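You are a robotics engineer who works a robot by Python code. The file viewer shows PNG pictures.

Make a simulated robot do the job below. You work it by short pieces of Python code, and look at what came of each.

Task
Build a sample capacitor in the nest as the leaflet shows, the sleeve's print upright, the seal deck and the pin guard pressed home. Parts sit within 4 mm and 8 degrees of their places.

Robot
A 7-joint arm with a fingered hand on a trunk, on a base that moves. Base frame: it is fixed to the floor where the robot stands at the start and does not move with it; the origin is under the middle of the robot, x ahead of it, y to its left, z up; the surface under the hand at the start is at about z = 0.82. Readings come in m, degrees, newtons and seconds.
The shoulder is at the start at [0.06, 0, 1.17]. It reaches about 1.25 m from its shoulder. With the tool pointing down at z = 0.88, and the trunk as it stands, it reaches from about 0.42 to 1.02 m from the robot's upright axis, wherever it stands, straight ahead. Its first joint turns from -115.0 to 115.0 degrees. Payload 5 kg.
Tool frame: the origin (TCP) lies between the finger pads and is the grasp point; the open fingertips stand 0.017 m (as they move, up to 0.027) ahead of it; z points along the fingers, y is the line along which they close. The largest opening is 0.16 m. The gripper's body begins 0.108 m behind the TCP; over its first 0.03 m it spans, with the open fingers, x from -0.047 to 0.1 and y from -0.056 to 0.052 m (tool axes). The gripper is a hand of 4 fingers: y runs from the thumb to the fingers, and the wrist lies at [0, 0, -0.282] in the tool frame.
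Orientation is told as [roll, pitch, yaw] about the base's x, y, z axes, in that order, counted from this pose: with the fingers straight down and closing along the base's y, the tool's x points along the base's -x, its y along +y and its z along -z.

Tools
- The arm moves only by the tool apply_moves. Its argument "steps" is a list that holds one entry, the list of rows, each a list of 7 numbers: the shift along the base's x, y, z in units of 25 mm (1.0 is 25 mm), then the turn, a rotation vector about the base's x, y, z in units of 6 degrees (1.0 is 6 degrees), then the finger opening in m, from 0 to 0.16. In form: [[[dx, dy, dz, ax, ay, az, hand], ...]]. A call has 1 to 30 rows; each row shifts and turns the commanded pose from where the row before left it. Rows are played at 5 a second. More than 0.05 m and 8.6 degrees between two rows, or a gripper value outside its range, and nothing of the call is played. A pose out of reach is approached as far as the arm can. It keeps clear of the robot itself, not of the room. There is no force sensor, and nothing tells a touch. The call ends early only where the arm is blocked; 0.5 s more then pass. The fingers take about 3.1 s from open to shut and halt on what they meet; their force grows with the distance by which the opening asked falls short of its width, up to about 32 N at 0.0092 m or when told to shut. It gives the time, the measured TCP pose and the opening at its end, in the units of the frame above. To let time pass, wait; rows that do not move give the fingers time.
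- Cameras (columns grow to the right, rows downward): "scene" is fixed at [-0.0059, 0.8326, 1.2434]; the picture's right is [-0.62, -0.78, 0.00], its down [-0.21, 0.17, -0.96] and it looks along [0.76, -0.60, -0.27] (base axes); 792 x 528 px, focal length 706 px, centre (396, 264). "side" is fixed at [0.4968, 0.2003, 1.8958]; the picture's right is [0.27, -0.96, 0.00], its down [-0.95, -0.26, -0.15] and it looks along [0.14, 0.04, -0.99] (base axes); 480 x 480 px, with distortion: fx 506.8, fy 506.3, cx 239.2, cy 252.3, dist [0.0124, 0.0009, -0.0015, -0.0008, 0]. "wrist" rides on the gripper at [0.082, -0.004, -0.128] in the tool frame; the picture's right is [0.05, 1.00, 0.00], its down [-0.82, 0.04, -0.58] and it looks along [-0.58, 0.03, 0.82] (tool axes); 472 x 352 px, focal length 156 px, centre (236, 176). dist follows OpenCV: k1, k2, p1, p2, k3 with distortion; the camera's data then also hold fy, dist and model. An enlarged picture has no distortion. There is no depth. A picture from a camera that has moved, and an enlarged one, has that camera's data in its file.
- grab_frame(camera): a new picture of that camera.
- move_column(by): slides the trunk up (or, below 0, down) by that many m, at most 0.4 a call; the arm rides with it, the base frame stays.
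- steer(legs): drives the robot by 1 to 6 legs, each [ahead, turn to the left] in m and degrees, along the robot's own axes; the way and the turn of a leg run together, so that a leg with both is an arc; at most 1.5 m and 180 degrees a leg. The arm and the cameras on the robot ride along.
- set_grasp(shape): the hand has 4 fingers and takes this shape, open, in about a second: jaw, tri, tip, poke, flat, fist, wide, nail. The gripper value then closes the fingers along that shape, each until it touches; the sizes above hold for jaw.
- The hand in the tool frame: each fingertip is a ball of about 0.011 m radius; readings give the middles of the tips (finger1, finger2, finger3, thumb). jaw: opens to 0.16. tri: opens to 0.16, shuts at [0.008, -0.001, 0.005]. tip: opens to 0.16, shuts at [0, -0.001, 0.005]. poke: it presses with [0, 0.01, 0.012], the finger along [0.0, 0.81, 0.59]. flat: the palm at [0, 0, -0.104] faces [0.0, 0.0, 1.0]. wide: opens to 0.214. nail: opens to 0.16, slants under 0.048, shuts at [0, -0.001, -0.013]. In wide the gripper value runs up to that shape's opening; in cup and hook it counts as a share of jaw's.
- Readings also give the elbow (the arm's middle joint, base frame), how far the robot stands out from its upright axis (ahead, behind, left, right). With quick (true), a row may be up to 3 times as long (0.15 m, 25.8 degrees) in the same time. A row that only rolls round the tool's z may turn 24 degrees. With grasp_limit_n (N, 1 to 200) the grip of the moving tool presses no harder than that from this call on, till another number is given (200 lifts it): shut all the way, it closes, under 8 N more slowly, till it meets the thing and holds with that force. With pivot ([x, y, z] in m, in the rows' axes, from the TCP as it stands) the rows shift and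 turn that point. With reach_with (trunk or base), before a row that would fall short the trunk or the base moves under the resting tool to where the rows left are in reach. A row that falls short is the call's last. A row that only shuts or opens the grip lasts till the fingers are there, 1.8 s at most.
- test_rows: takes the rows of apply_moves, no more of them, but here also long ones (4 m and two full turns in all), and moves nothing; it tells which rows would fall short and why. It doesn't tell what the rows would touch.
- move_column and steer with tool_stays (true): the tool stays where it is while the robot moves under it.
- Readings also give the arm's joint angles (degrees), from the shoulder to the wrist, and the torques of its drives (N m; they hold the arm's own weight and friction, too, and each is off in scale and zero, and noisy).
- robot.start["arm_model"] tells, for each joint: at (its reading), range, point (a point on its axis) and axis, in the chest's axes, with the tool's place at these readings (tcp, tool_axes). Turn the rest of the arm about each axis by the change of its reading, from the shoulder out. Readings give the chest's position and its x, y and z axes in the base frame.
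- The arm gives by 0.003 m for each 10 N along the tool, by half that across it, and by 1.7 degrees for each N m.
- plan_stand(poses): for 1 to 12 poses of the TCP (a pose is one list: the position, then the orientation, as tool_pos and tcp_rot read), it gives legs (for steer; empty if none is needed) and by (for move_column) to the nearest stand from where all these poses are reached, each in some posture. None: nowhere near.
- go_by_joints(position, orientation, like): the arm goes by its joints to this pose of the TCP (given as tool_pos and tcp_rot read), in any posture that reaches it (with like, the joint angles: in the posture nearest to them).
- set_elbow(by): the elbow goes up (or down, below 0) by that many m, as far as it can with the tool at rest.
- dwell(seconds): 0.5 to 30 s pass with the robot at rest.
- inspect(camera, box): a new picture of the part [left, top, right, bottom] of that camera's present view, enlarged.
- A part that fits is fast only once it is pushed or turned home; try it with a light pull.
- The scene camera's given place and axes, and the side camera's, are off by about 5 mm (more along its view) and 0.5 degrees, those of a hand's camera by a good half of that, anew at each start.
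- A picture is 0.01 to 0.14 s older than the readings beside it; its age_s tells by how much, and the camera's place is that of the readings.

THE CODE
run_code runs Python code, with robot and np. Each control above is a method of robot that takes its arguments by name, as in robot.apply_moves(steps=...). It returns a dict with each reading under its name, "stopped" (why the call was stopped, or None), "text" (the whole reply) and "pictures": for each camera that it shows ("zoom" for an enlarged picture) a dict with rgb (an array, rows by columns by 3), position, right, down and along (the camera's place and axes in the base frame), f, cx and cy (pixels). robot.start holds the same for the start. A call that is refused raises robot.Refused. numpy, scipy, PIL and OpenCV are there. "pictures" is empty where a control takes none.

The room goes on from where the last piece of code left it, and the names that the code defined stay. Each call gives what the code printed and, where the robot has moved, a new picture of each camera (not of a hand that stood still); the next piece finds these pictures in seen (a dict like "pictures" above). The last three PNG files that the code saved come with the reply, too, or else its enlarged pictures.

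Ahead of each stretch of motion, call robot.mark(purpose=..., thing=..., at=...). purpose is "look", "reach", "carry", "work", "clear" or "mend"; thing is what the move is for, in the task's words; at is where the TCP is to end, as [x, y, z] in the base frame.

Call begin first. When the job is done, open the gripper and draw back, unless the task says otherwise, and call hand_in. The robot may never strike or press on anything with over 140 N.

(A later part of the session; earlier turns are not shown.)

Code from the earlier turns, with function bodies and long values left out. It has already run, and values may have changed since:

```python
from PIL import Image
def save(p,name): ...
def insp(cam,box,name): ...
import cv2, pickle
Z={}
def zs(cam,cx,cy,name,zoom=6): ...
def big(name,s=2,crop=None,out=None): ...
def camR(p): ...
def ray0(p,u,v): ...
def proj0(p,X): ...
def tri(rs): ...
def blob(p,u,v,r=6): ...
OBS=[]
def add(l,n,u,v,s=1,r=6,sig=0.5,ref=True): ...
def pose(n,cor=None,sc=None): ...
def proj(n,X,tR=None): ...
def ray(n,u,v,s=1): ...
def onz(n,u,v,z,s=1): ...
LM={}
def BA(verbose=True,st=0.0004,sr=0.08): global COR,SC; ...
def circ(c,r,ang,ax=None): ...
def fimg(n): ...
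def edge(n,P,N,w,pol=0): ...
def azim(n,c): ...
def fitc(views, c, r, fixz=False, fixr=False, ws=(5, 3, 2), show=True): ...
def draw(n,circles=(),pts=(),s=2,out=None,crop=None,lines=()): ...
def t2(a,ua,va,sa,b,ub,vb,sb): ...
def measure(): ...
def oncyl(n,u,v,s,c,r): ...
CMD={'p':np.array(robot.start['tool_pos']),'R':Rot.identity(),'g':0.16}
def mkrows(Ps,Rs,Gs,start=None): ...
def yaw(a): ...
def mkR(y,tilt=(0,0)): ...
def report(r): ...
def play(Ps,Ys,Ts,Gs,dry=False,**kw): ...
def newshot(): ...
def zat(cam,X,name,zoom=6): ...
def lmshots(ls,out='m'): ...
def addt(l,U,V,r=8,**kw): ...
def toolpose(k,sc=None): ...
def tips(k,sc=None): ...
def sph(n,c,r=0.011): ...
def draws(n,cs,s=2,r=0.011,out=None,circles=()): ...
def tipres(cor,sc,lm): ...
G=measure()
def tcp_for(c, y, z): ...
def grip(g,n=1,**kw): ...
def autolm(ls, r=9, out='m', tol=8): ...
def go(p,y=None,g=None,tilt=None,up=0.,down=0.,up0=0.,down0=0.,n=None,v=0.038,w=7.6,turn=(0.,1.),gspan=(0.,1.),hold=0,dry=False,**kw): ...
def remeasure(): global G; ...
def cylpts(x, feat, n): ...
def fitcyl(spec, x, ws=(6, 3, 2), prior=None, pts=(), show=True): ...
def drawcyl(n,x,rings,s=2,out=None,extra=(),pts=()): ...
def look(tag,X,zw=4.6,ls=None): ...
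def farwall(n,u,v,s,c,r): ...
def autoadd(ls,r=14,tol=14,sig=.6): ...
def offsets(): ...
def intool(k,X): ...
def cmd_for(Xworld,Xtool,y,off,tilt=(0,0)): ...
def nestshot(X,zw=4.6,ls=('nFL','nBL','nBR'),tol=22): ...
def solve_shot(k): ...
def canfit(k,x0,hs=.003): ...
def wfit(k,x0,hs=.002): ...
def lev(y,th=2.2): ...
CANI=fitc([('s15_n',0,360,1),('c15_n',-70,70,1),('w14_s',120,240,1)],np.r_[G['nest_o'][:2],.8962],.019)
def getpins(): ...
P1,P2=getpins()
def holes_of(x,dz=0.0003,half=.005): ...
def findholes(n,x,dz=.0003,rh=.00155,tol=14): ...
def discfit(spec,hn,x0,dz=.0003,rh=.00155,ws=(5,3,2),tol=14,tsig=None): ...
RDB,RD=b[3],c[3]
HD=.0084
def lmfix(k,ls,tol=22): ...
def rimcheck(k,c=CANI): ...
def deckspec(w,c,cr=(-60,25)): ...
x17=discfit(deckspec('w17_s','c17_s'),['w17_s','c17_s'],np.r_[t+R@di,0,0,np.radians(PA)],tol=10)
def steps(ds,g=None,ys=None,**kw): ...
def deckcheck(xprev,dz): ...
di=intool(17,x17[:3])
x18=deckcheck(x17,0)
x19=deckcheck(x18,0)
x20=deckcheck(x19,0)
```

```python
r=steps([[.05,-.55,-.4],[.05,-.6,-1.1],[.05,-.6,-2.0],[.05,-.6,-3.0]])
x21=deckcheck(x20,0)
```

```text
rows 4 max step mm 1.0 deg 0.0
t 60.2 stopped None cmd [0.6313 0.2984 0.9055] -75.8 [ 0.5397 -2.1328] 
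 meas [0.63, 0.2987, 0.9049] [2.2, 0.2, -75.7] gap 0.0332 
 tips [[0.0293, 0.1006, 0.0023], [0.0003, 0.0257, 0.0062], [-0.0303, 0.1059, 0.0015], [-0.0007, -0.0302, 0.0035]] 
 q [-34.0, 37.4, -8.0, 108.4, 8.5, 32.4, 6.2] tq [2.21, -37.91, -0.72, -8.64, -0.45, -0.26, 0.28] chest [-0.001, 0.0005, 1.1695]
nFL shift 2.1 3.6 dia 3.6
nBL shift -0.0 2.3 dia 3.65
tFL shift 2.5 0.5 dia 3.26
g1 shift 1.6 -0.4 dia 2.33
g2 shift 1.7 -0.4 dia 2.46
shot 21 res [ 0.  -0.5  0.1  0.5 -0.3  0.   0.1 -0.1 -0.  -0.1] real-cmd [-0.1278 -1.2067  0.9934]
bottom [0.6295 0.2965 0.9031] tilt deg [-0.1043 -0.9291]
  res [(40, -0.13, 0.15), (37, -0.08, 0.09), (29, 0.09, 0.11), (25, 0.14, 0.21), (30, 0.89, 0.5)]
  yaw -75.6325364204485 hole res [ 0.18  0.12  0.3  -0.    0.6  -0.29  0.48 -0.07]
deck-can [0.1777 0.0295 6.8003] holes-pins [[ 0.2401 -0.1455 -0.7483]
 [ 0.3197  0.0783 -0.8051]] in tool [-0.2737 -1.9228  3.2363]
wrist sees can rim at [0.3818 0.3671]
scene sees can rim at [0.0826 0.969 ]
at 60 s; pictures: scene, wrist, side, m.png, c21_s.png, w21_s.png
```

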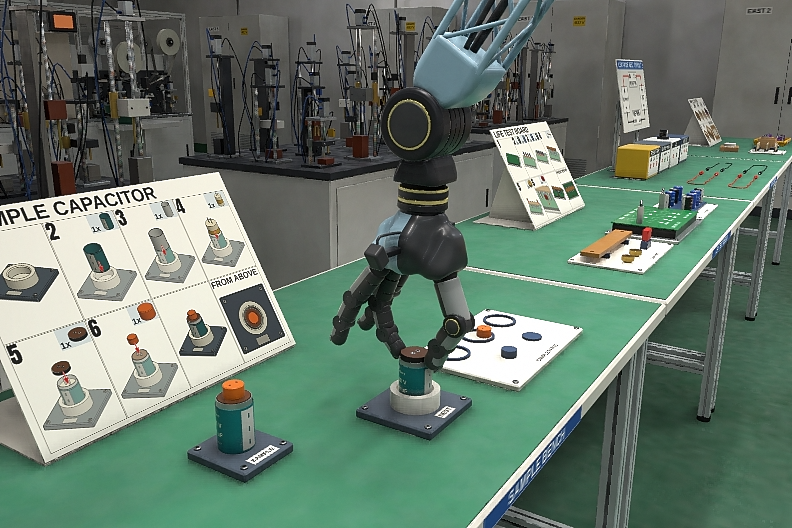

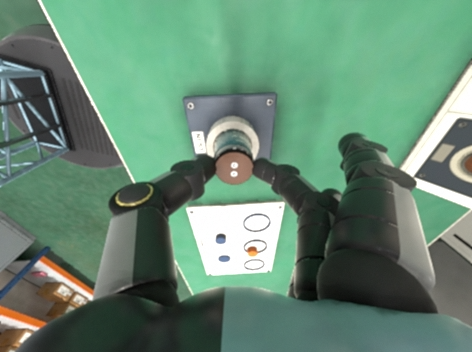

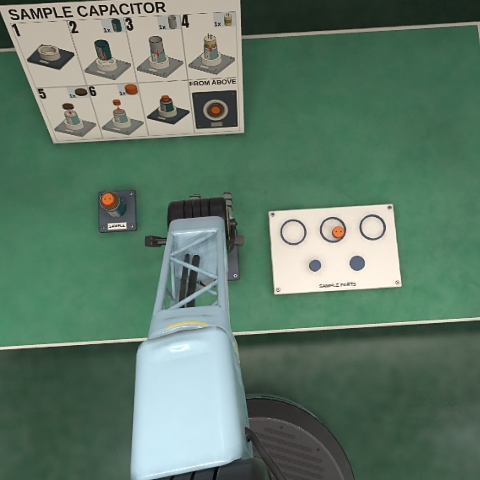

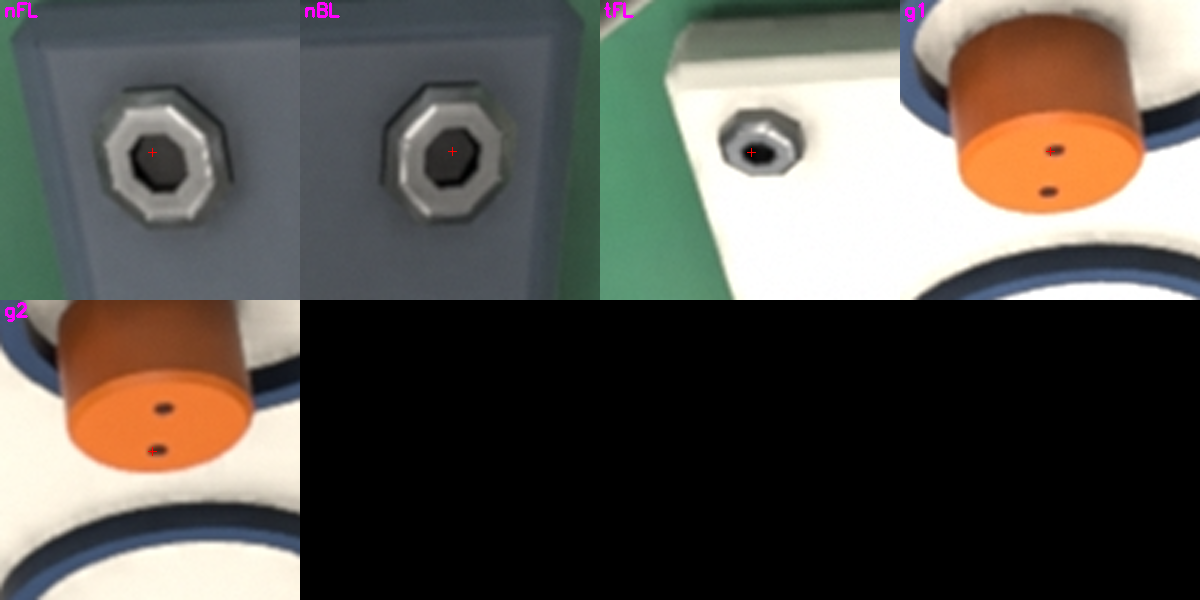

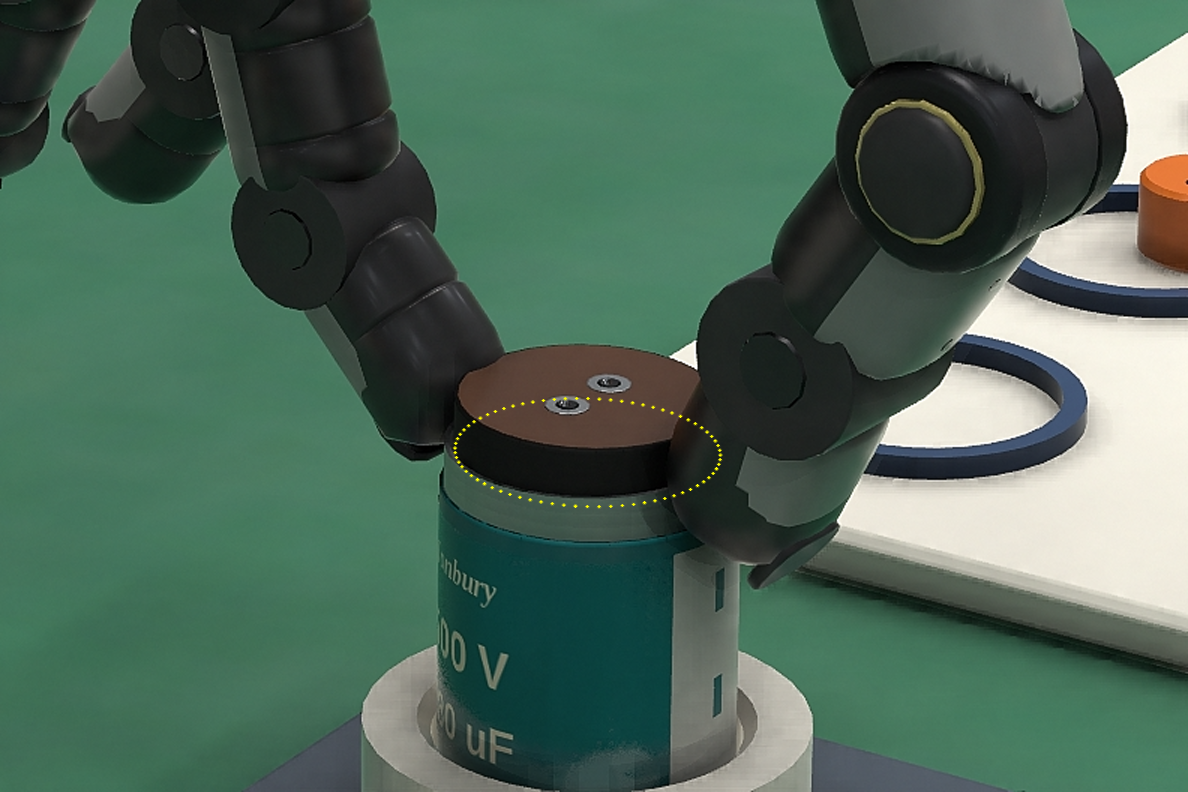

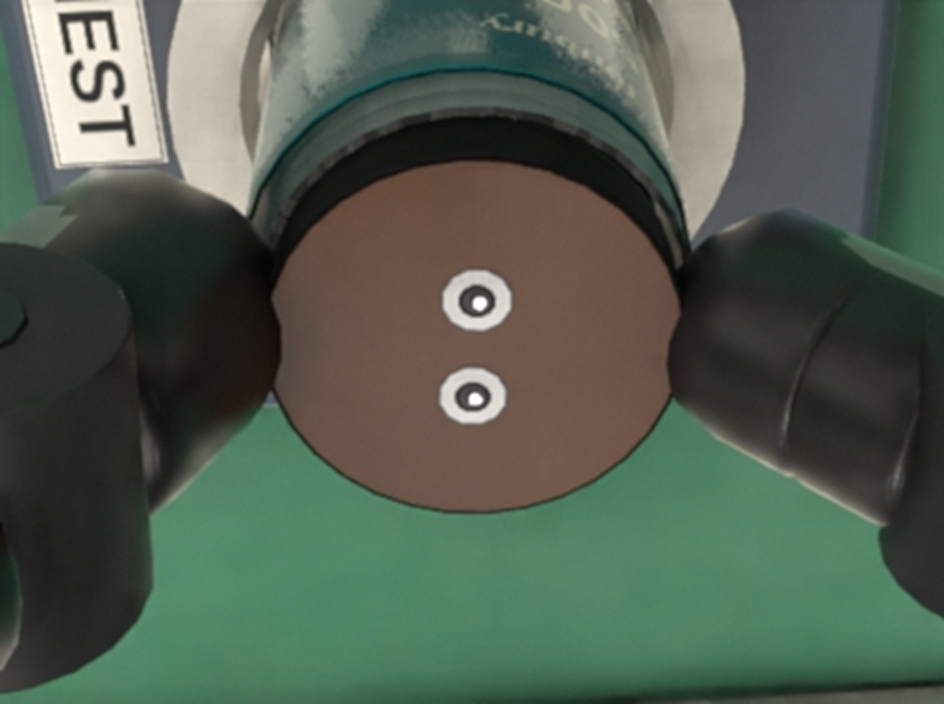

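```python
robot.mark(purpose='clear',thing='seal deck',at=(CMD['p']+[0,0,.018]).tolist())
r=grip(0.044,grasp_limit_n=200)
k=newshot();lmfix(k,['nFL','nBL','tFL','g1','g2'])
zat('wrist',CANI[:3],'w%d_s'%k,5.5);zat('scene',CANI[:3]+[0,0,.007],'c%d_s'%k)
draw('c22_s',s=1.5);big('w22_s')
sc=G['s_can'];sd=fitc([('cS',-80,80,-1),('sS',-90,90,-1)],sc[:3],.018);print('sample deck top - rim',(sd[:3]-sc[:3])*1e3,'guard top - rim',(LM['sg1'][2]-sc[2])*1e3)
```

```text
rows 1 max step mm 0.0 deg 0.0
t 61.7 stopped None cmd [0.6313 0.2984 0.9055] -75.8 [ 0.5397 -2.1328] 
 meas [0.6308, 0.2969, 0.9035] [2.2, 0.2, -75.7] gap 0.0439 
 tips [[0.0296, 0.1211, -0.0124], [-0.0001, 0.032, 0.0059], [-0.0291, 0.1163, -0.0081], [0.0001, -0.0346, 0.004]] 
 q [-33.9, 37.5, -8.0, 108.4, 8.6, 32.4, 6.2] tq [2.13, -40.25, -0.95, -9.8, -0.44, -0.23, 0.32] chest [-0.0009, 0.0006, 1.1694]
nFL shift 3.0 -4.7 dia 3.59
nBL shift 2.4 -5.0 dia 3.65
tFL shift 2.3 -4.1 dia 3.22
g1 shift 1.3 -4.0 dia 2.44
g2 shift 1.3 -4.0 dia 2.43
shot 22 res [ 0.2 -0.3 -0.2  0.2 -0.2 -0.1  0.1  0.1  0.1  0.1] real-cmd [-0.1766 -1.3783 -0.0146]
c [0.6736 0.5227 0.8927] dia 36.25 med res 0.08 116
sample deck top - rim [ 0.0073 -0.0011  0.45  ] guard top - rim 15.630632881573625
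at 62 s; pictures: scene, wrist, side, m.png, c22_s.png, w22_s.png
```

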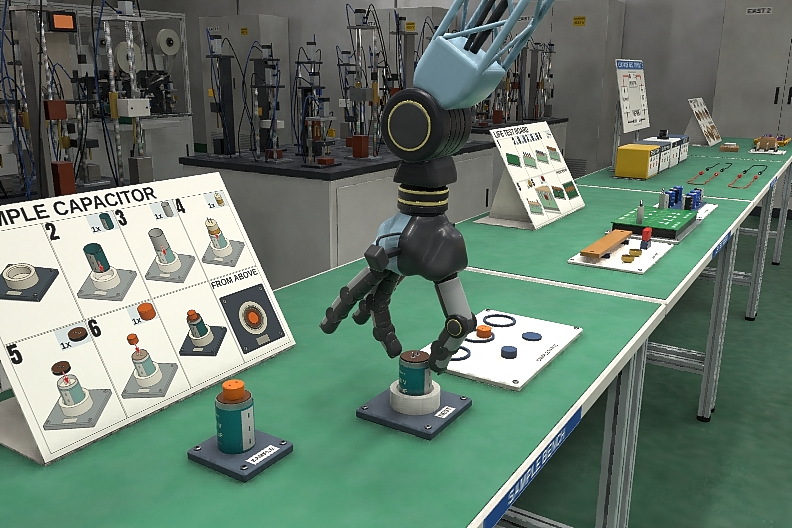

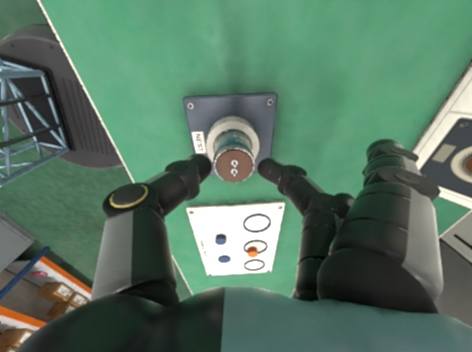

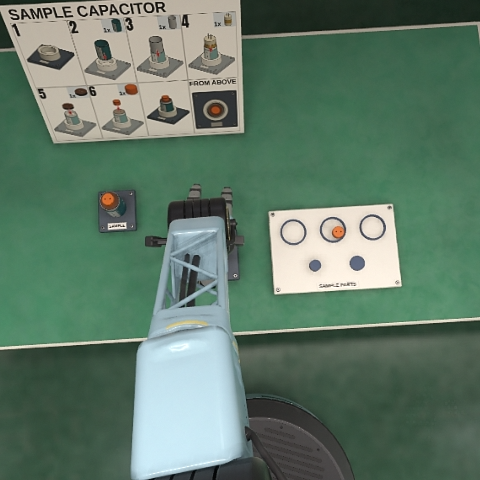

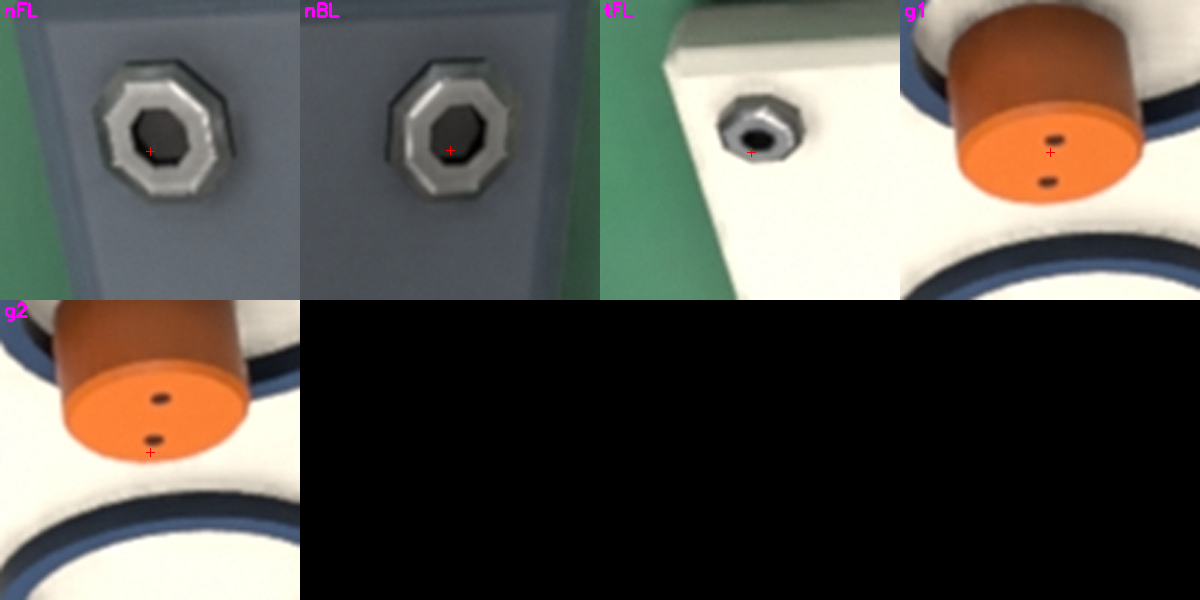

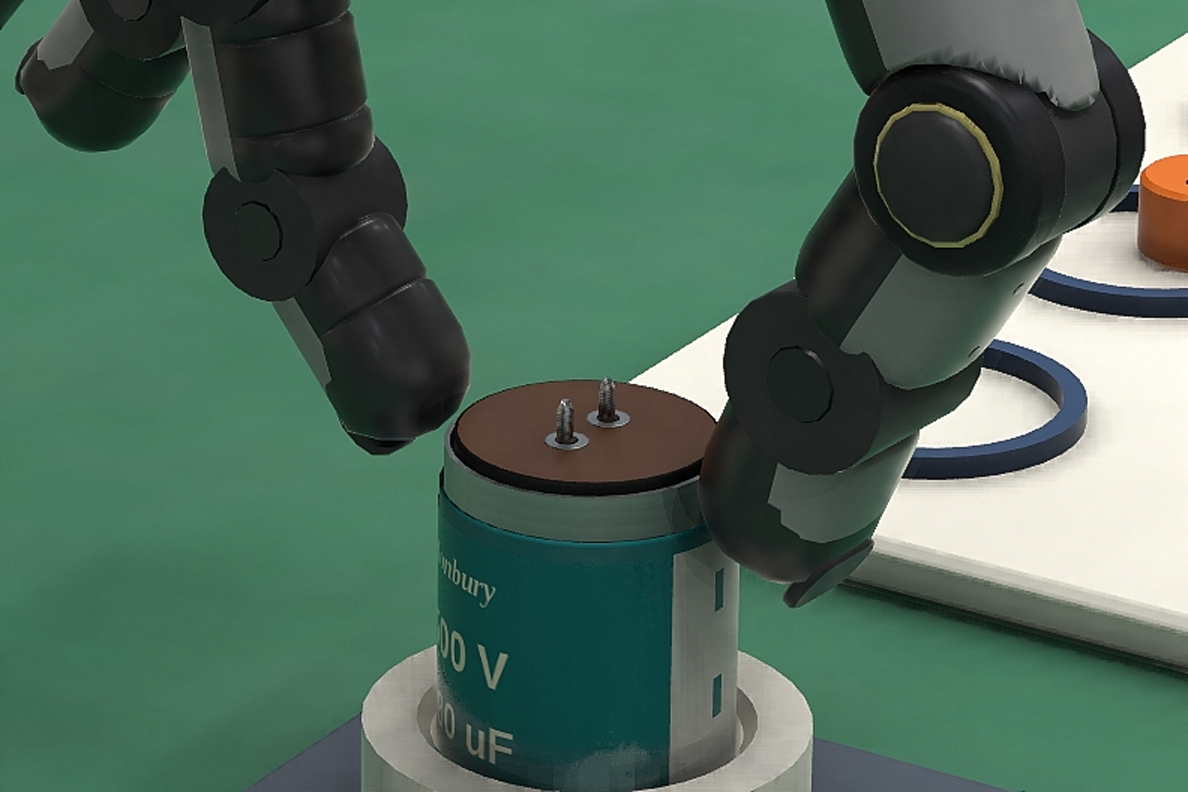

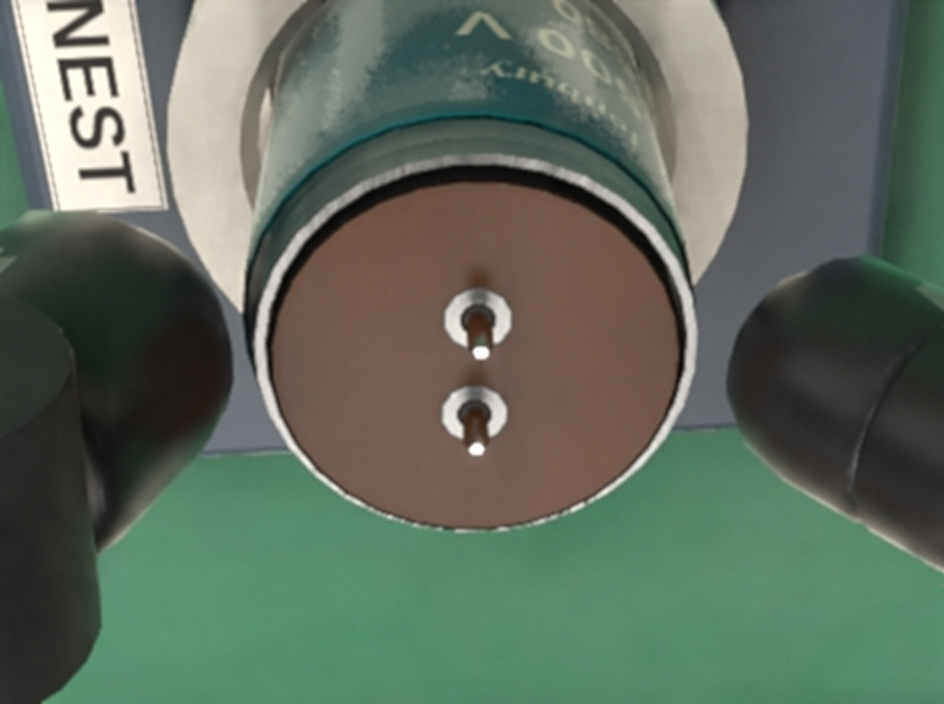

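```python
def deckh(k,rs=(-60,25)):
    w,c='w%d_s'%k,'c%d_s'%k
    ci=fitc([(w,-75,75,1),(c,-85,30,1)],CANI[:3],CANI[3],fixr=True,ws=(4,3,2))
    d=fitc([(w,-60,60,-1),(c,rs[0],rs[1],-1)],ci[:3]+[0,0,.001],.0181,fixr=True,ws=(6,3,2))
    print('deck top - rim mm',(d[:3]-ci[:3])*1e3,'can moved',(ci[:3]-CANI[:3])*1e3);return ci,d
ci,dd=deckh(22)
pp=cmd_for(np.r_[dd[:2],dd[2]+.0025],[0,-.0009,.0195],CMD['yaw'],np.array([.0002,.0014,-.0002]));print(pp)
robot.mark(purpose='reach',thing='seal deck',at=(pp-[0,0,.0025]).tolist())
p0=CMD['p'].copy();t0=CMD['tilt'].copy();f=[.2,.55,.87,1,1]
r=play([p0+(pp-p0)*a for a in f],[CMD['yaw']]*5,[t0*(1-a) for a in f],[.044,.044,.044,.040,.004])
k=newshot();lmfix(k,['nFL','nBL','tFL','g1','g2'])
zat('wrist',CANI[:3]+[0,0,.008],'w%d_s'%k,5.5);zat('scene',CANI[:3]+[0,0,.007],'c%d_s'%k)
draws('c23_s',tips(23),1.5);draws('w23_s',tips(23));print(tips(23)[[1,3]]-dd[:3])
```

```text
c [0.6298 0.2964 0.8961] dia 38.07 med res 0.20 91
c [0.6296 0.2965 0.8979] dia 36.20 med res 0.12 71
deck top - rim mm [-0.1898  0.134   1.7913] can moved [ 0.4714 -0.0821 -0.2448]
[0.6307 0.2981 0.9197]
rows 5 max step mm 5.0 deg 0.8
t 64.9 stopped None cmd [0.6307 0.2981 0.9197] -75.8 [ 0. -0.] 
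 meas [0.6297, 0.2962, 0.9181] [0.2, -0.1, -75.7] gap 0.0029 
 tips [[0.0299, 0.1238, -0.0144], [0.0003, 0.0115, 0.0065], [-0.029, 0.1243, -0.0149], [0.0006, -0.0141, 0.004]] 
 q [-33.9, 37.0, -8.2, 106.8, 8.2, 36.8, 6.4] tq [2.12, -39.88, -0.91, -10.11, -0.46, -0.13, 0.34] chest [-0.0009, 0.0006, 1.1694]
nFL shift 0.5 -0.5 dia 3.64
nBL shift 1.4 -0.9 dia 3.65
tFL shift 2.0 -3.1 dia 7.6
g1 shift 0.6 -0.3 dia 2.44
g2 shift 0.4 -0.2 dia 2.46
shot 23 res [ 1.4 -0.8 -0.7  0.2 -1.9  4.   0.1 -0.6  0.6 -0.7] real-cmd [ 0.0356 -1.9561  0.4318]
[[ 0.0122  0.0028  0.0157]
 [-0.0127 -0.0032  0.0183]]
at 65 s; pictures: scene, wrist, side, m.png, c23_s.png, w23_s.png
```

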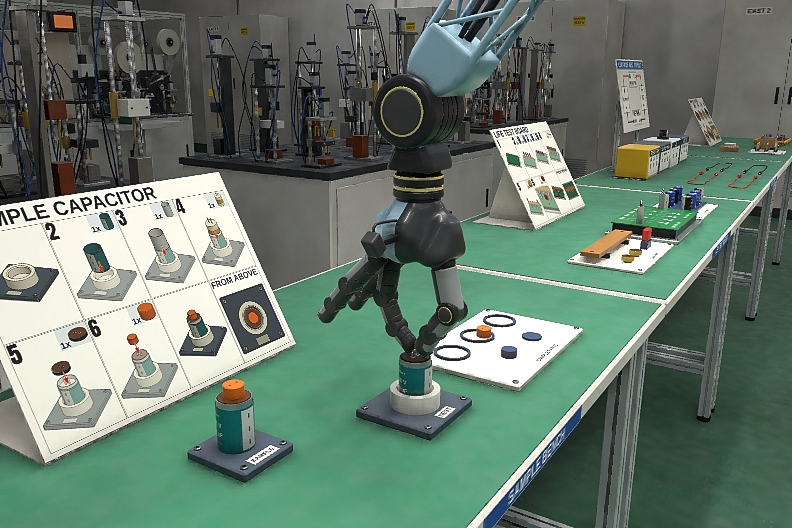

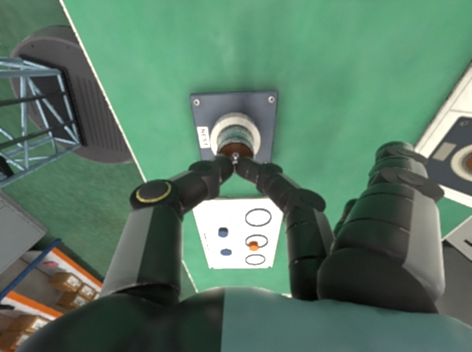

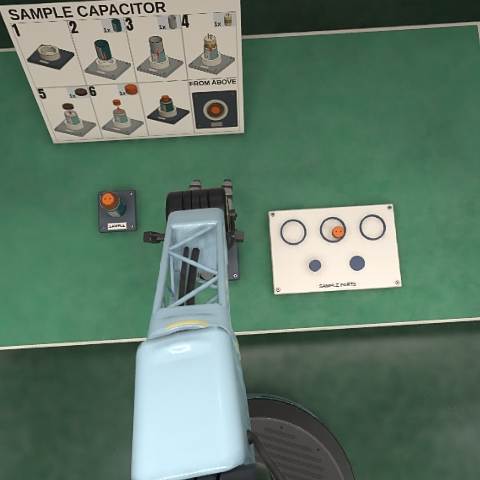

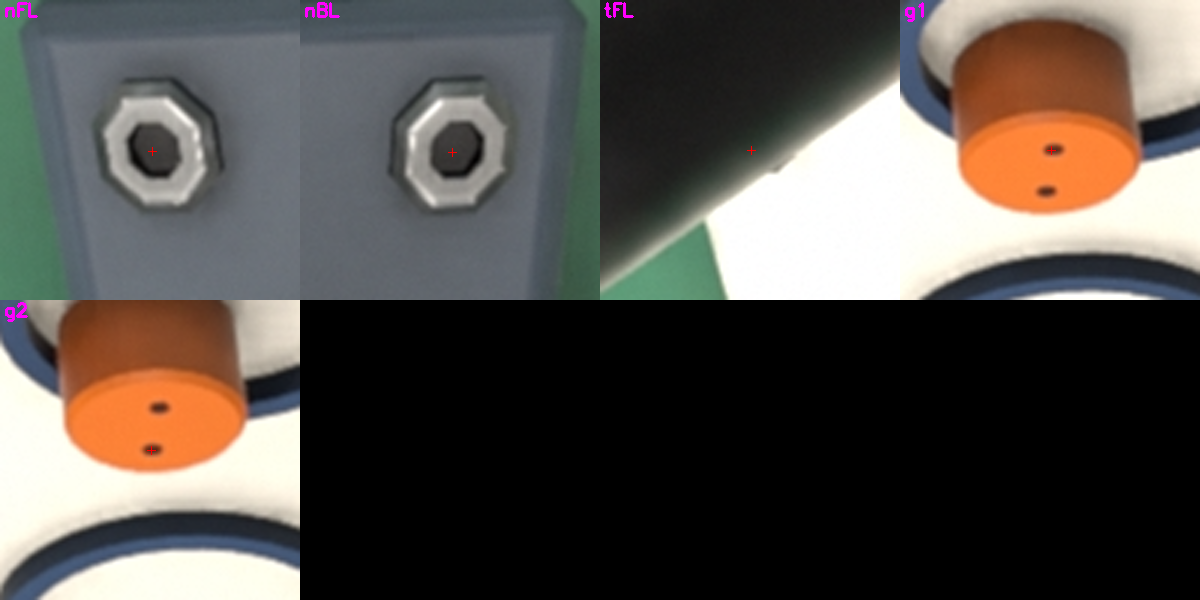

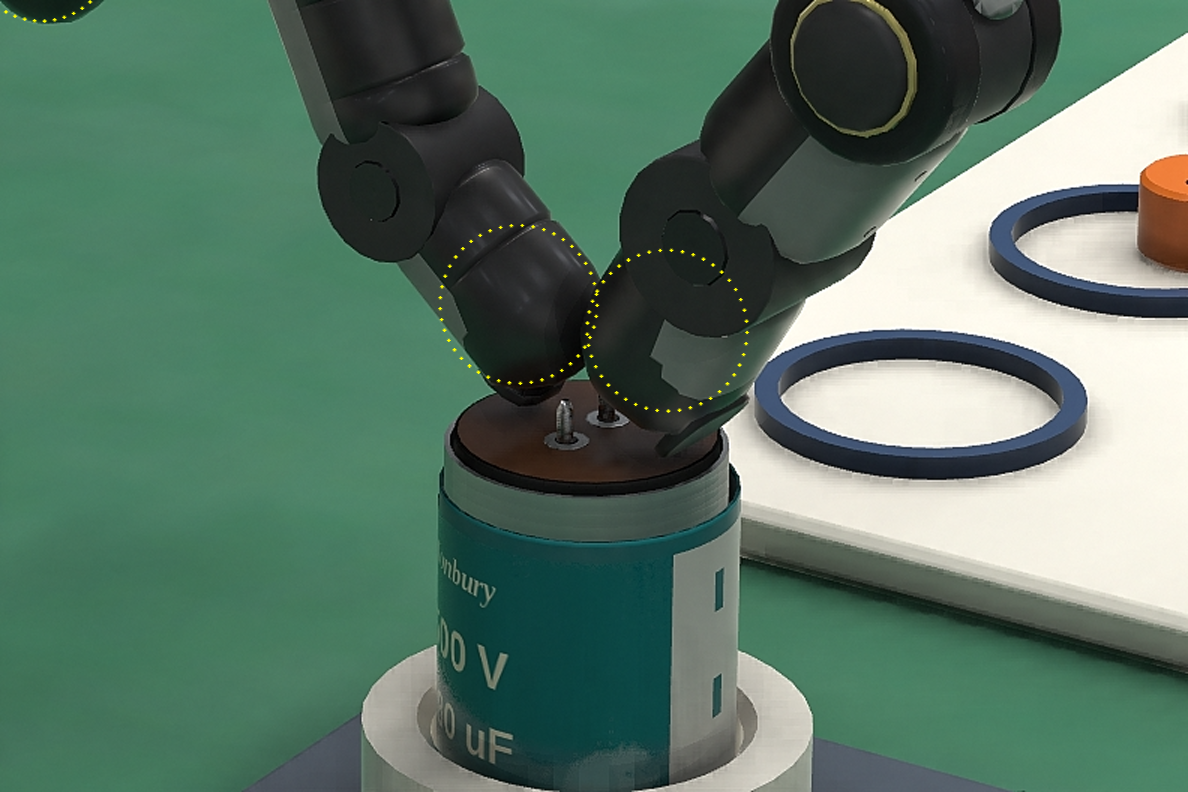

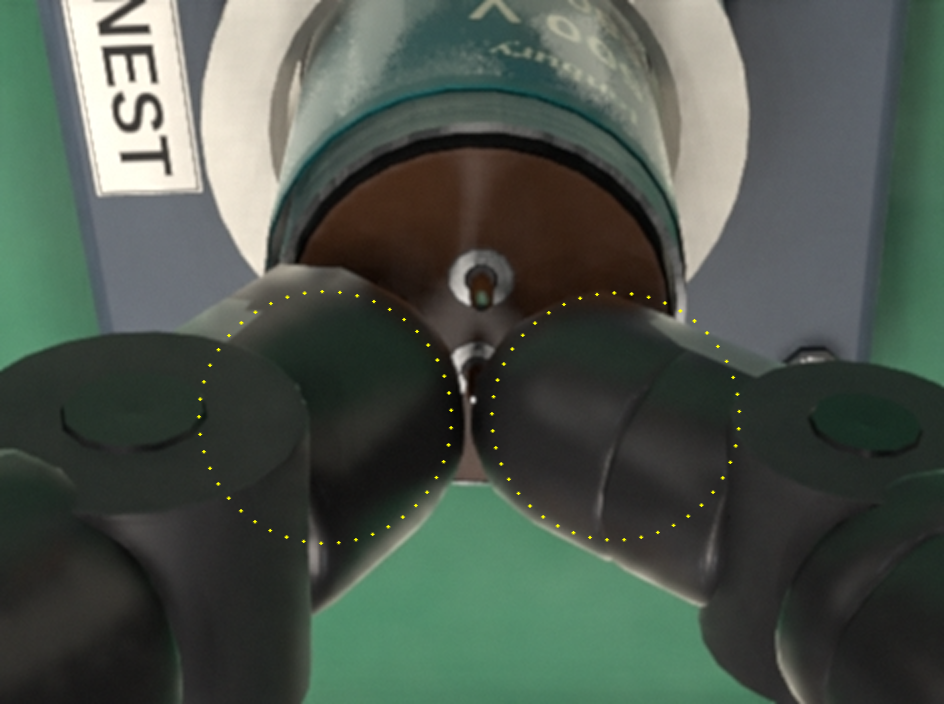

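```python
OBS[:]=[o for o in OBS if o[1]!='w23_tFL']
robot.mark(purpose='work',thing='seal deck',at=(CMD['p']+[0,0,-.012]).tolist())
r=steps([[0,0,-z] for z in (2,4,6,8,10,11.5,12.5,12.5)])
def presscheck(ls=('nFL','nBL','g1','g2')):
    k=newshot();lmfix(k,list(ls))
    zat('wrist',CANI[:3]+[0,0,.004],'w%d_s'%k,5.5);zat('scene',CANI[:3]+[0,0,.007],'c%d_s'%k)
    draw('c%d_s'%k,s=1.5);big('w%d_s'%k);return k
k=presscheck()
print('force about',(r['joint torques'][1]+40)/0.64)
ci,dd=deckh(k,rs=(-70,10))
```

```text
rows 8 max step mm 2.0 deg 0.0
t 66.9 stopped None cmd [0.6307 0.2981 0.9072] -75.8 [ 0. -0.] 
 meas [0.6306, 0.2978, 0.9126] [-0.4, -0.1, -75.7] gap 0.0063 
 tips [[0.0308, 0.1119, -0.0047], [0.0005, 0.0078, 0.0042], [-0.03, 0.1134, -0.0061], [-0.0001, -0.0109, 0.0019]] 
 q [-33.6, 37.7, -8.0, 106.4, 8.3, 36.8, 6.3] tq [2.64, -29.8, -0.69, -6.5, -0.58, -1.15, 0.35] chest [-0.0008, 0.0002, 1.1701]
nFL shift 1.0 6.0 dia 3.61
nBL shift 0.1 5.9 dia 3.65
g1 shift 0.3 2.4 dia 2.37
g2 shift -1.2 -0.1 dia 2.44
shot 24 res [ 0.1 -0.5 -0.3  0.4 -1.1 -2.1  1.8  2.8] real-cmd [-0.5707 -1.9977  7.0814]
force about 15.937499999999998
c [0.6294 0.2976 0.8967] dia 38.07 med res 0.30 90
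c [0.6294 0.2978 0.8974] dia 36.20 med res 0.19 69
deck top - rim mm [-0.047   0.2597  0.6673] can moved [0.1336 1.0882 0.3921]
at 69 s; pictures: scene, wrist, side, m.png, c24_s.png, w24_s.png
```

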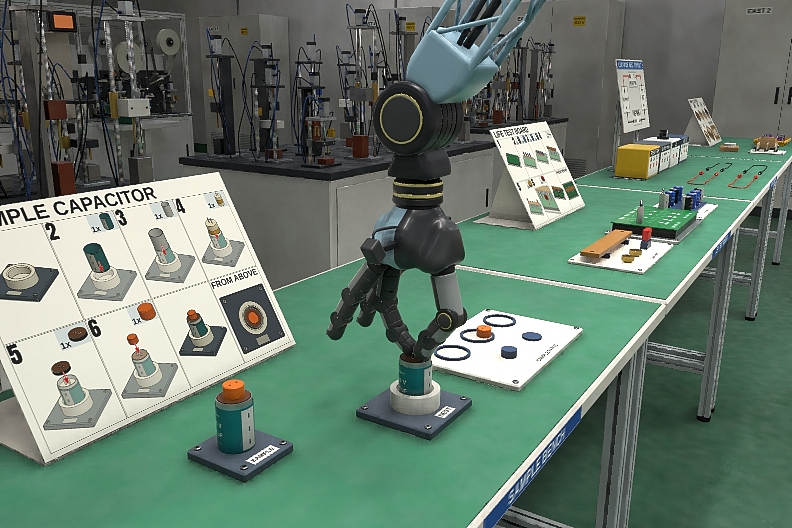

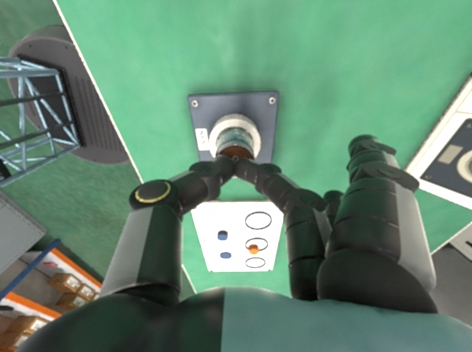

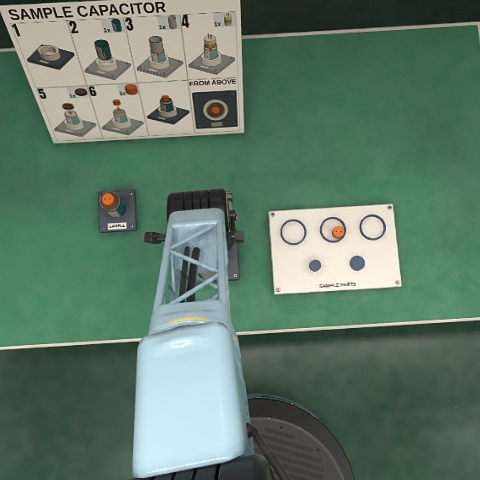

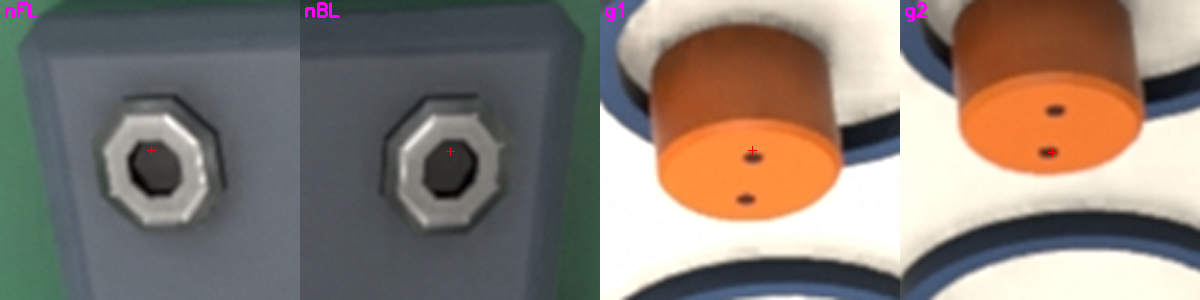

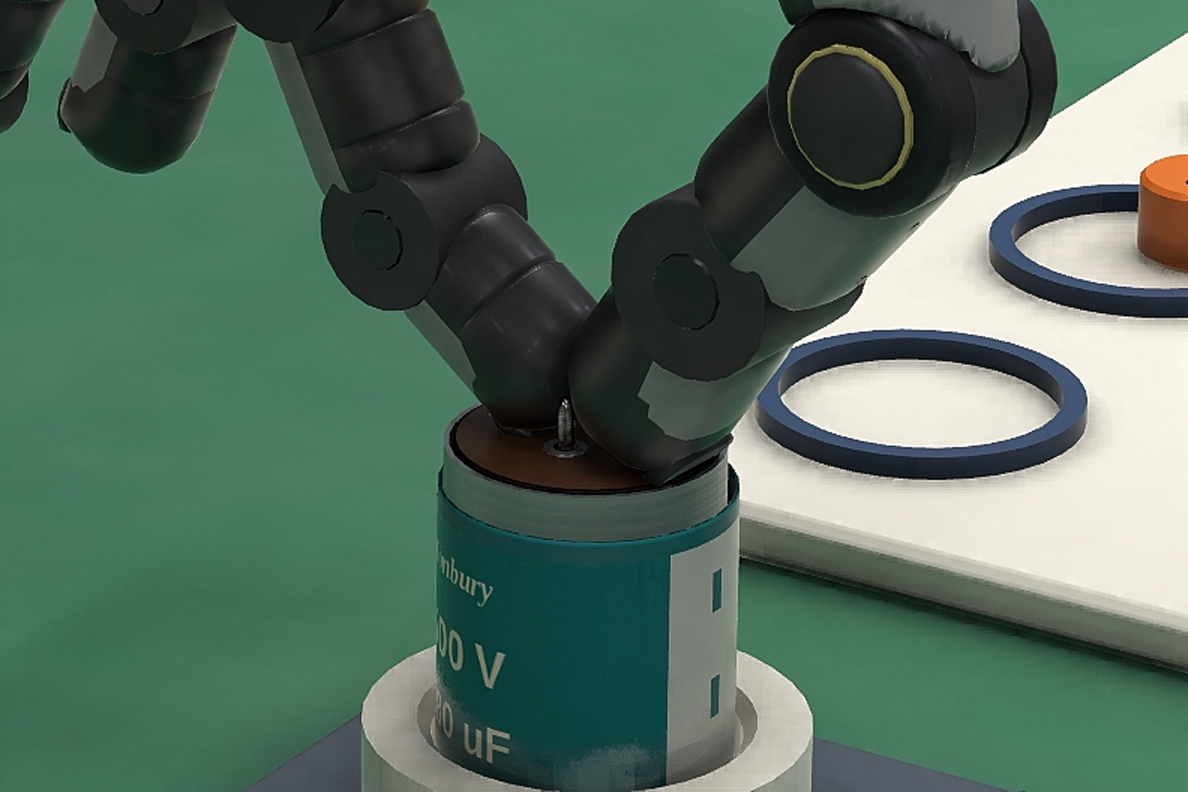

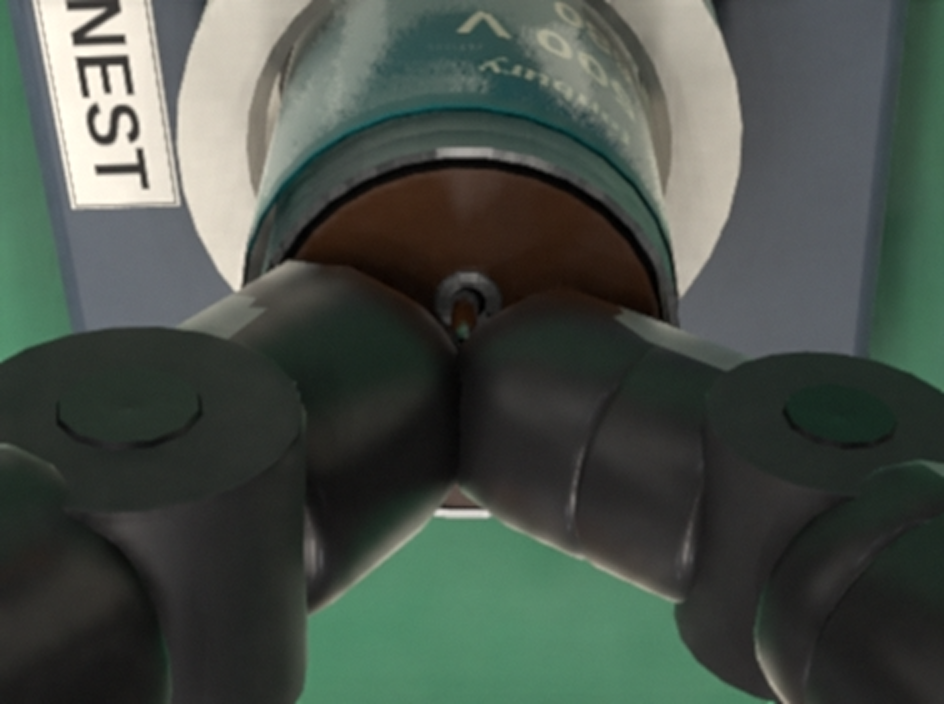

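```python
r=steps([[0,0,-z] for z in (1.5,3,3)])
k=presscheck(('nFL','nBL','g1'))
print('force about',(r['joint torques'][1]+40)/0.64)
for kk in (22,24,25):
    n='c%d_s'%kk
    a=fitc([(n,-60,10,-1)],np.r_[CANI[:2],CANI[2]+(.0018 if kk==22 else .0003)],.0181,fixr=True,fixz=True,ws=(4,2,2),show=False)
    b=fitc([(n,-60,10,1)],CANI[:3],CANI[3],fixr=True,fixz=True,ws=(3,2,2),show=False)
    az=azim(n,CANI[:3])-10;print(kk,'near edge rows deck/can',proj(n,circ(a[:3],a[3],np.array([az])))[0],proj(n,circ(b[:3],b[3],np.array([az])))[0])
A=np.hstack([cv2.resize(np.asarray(Z[n]['rgb'])[250:380,285:500].astype(np.uint8),None,fx=2.6,fy=2.6,interpolation=cv2.INTER_CUBIC) for n in('c24_s','c25_s')]);Image.fromarray(A).save('cmp.png')
```

```text
rows 3 max step mm 1.5 deg 0.0
t 69.7 stopped None cmd [0.6307 0.2981 0.9042] -75.8 [ 0. -0.] 
 meas [0.6303, 0.2982, 0.9095] [0.1, 0.1, -75.6] gap 0.0053 
 tips [[0.0298, 0.1017, 0.0006], [-0.0006, 0.006, 0.003], [-0.0298, 0.1016, 0.0006], [0.0003, -0.0098, 0.0009]] 
 q [-33.6, 37.9, -8.0, 106.6, 8.3, 36.0, 6.3] tq [2.03, -30.78, -0.61, -5.74, -0.49, -0.24, 0.3] chest [-0.0005, 0.0004, 1.1701]
nFL shift -3.5 0.7 dia 3.6
nBL shift -5.3 0.4 dia 3.64
g1 shift -2.6 -2.1 dia 2.35
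shot 25 res [ 0.1 -0.4 -0.2  0.3  0.2  0.2] real-cmd [ 0.7113 -1.8057  6.6636]
force about 14.406249999999998
22 near edge rows deck/can [375.6981 320.6968] [374.4713 330.1471]
24 near edge rows deck/can [374.6522 325.3631] [374.0123 329.4545]
25 near edge rows deck/can [374.612  325.1616] [374.4556 329.3517]
at 71 s; pictures: scene, wrist, side, c25_s.png, w25_s.png, cmp.png
```

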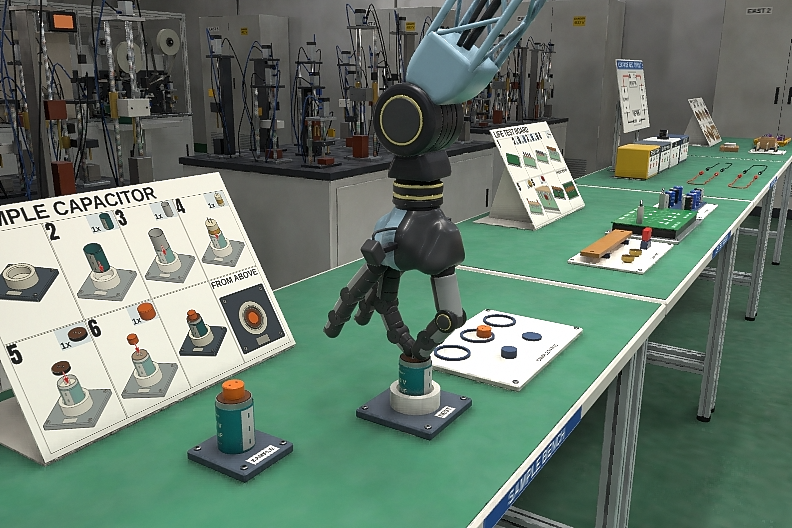

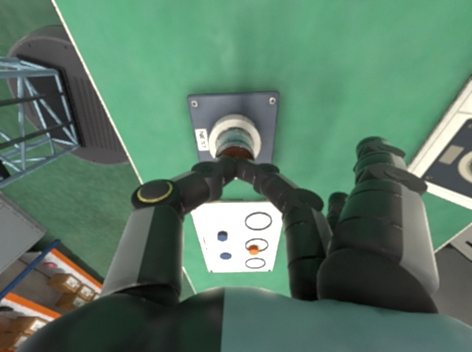

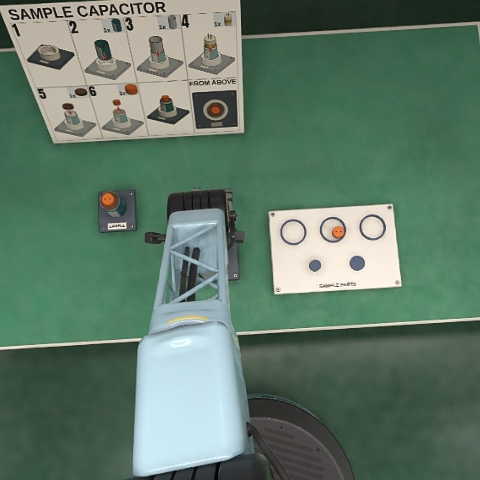

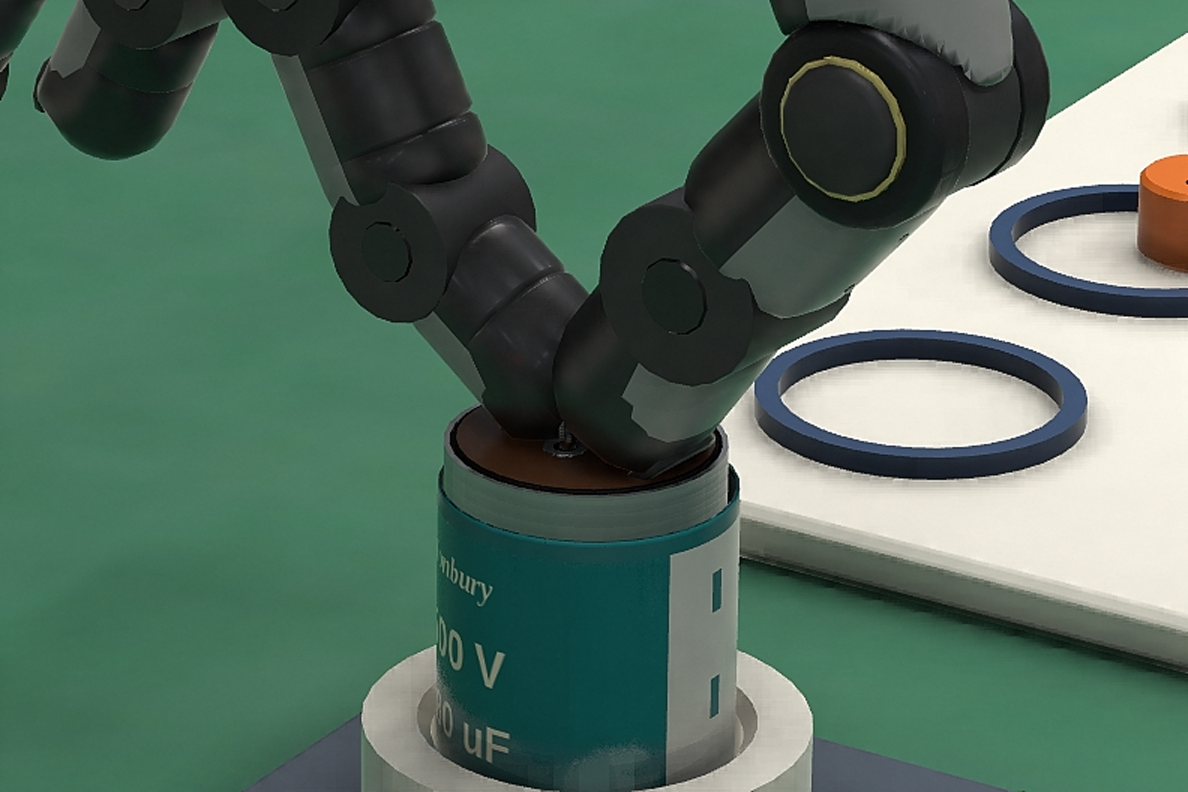

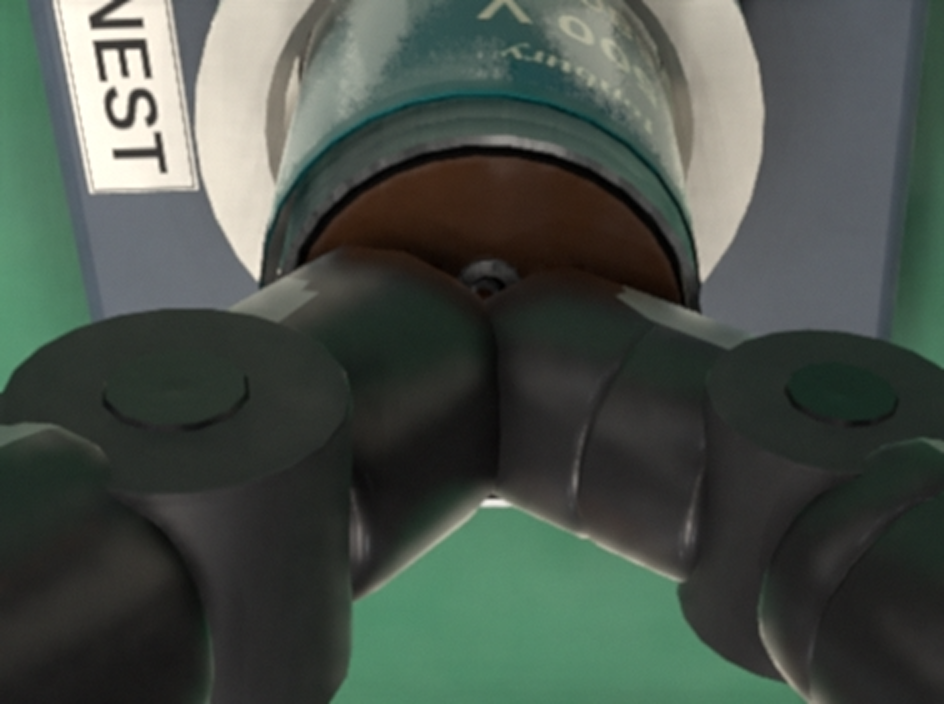

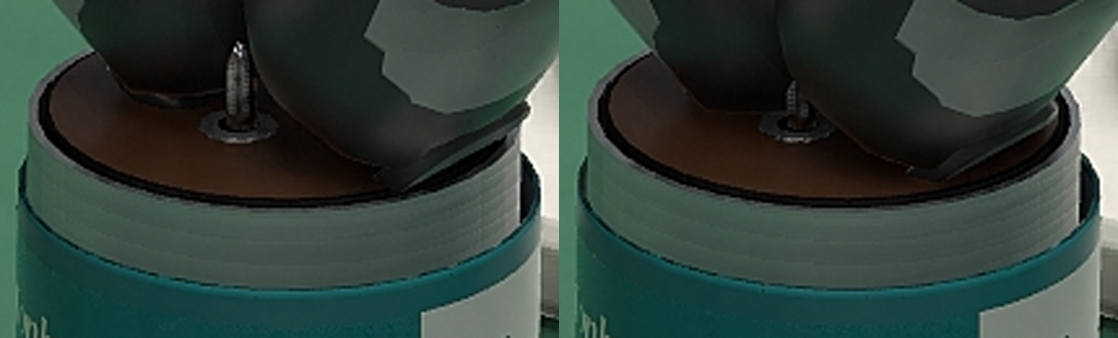

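```python
gc=(LM['g1']+LM['g2'])/2;v=LM['g2']-LM['g1'];GA=np.degrees(np.arctan2(v[1],v[0]))
zat('scene',gc,'c25_g')
gt=fitc([('w15_g1',0,360,0)],gc,.011,fixz=True,ws=(3,2));
go_=fitc([('sA',100,260,0),('cA',110,250,0)],gc-[0,0,.001],.012,ws=(3,2))
ri=G['ring_i'];ro=G['ring_o'];off=gc[:2]-ro[:2]
print('guard',gc,GA,'ring',ro,ri,'offset',np.linalg.norm(off)*1e3,np.degrees(np.arctan2(off[1],off[0])),'tray',G['w_b'][2],G['sl_b'][2],LM['tFL'][2])
TRAY=G['sl_b'][2]
yg=np.degrees(np.arctan2(off[1],off[0]))+90
pg=cmd_for(np.r_[gc[:2],TRAY+.0137+.0012],[0,-.0016,.0051],yg,np.array([.0010,.0016,-.0004]),lev(yg,2.6));print(yg,pg)
robot.mark(purpose='clear',thing='seal deck',at=(CMD['p']+[0,0,.028]).tolist())
p0=CMD['p'].copy();st=dict(CMD)
r=steps([[0,0,4],[0,0,10],[0,0,18],[0,0,27]],g=[.004,.008,.014,.02])
robot.mark(purpose='reach',thing='pin guard',at=pg.tolist())
r=go(pg,y=yg,tilt=lev(yg,2.6),g=0.036,up=0.015,down=0.045,down0=0.02,turn=(0.05,0.75),v=0.03,gspan=(0,.5))
k=newshot();lmshots(['g1','g2','tFL','tFR','tBR','tBL'])
zat('wrist',gc,'w26_s',5.5);draws('w26_s',tips(26))
zat('scene',gc,'c26_s');draws('c26_s',tips(26),1.5)
```

```text
c [0.7473 0.0531 0.8455] dia 22.08 med res 0.28 118
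c [0.7472 0.0532 0.8451] dia 23.75 med res 0.14 103
guard [0.7473 0.0531 0.8455] -74.39563008197622 ring [0.7509 0.0641 0.8345 0.0282] [0.7509 0.0641 0.8345 0.0236] offset 11.619952438267479 -108.11868872280222 tray 0.8308099877963584 0.8305553129315787 0.8329015046742927
-18.11868872280222 [0.7487 0.056  0.8502]
rows 4 max step mm 9.0 deg 0.0
t 72.3 stopped None cmd [0.6307 0.2981 0.9312] -75.8 [ 0. -0.] 
 meas [0.6289, 0.298, 0.9297] [0.1, 0.1, -75.6] gap 0.0187 
 tips [[0.0301, 0.1222, -0.0131], [-0.0002, 0.0196, 0.0073], [-0.0307, 0.1239, -0.014], [-0.0006, -0.0219, 0.0043]] 
 q [-34.0, 35.9, -8.3, 106.7, 7.8, 37.8, 6.8] tq [1.96, -39.27, -0.72, -10.48, -0.47, 0.0, 0.32] chest [0.0, 0.0014, 1.1689]
rows 14 max step mm 29.8 deg 6.9
t 75.6 stopped None cmd [0.7487 0.056  0.8502] -18.12 [ 2.4711 -0.8086] 
 meas [0.7464, 0.0547, 0.851] [2.4, 0.2, -18.3] gap 0.0339 
 tips [[0.0301, 0.1222, -0.0131], [0.0003, 0.0279, 0.0077], [-0.0299, 0.1253, -0.0154], [-0.0004, -0.0304, 0.004]] 
 q [2.6, 46.2, 8.5, 99.6, -6.8, 34.0, -62.9] tq [1.63, -41.76, 2.86, -9.32, -0.43, -0.34, 0.33] chest [-0.0002, 0.0013, 1.169]
out tFL
at 76 s; pictures: scene, wrist, side, m.png, w26_s.png, c26_s.png
```

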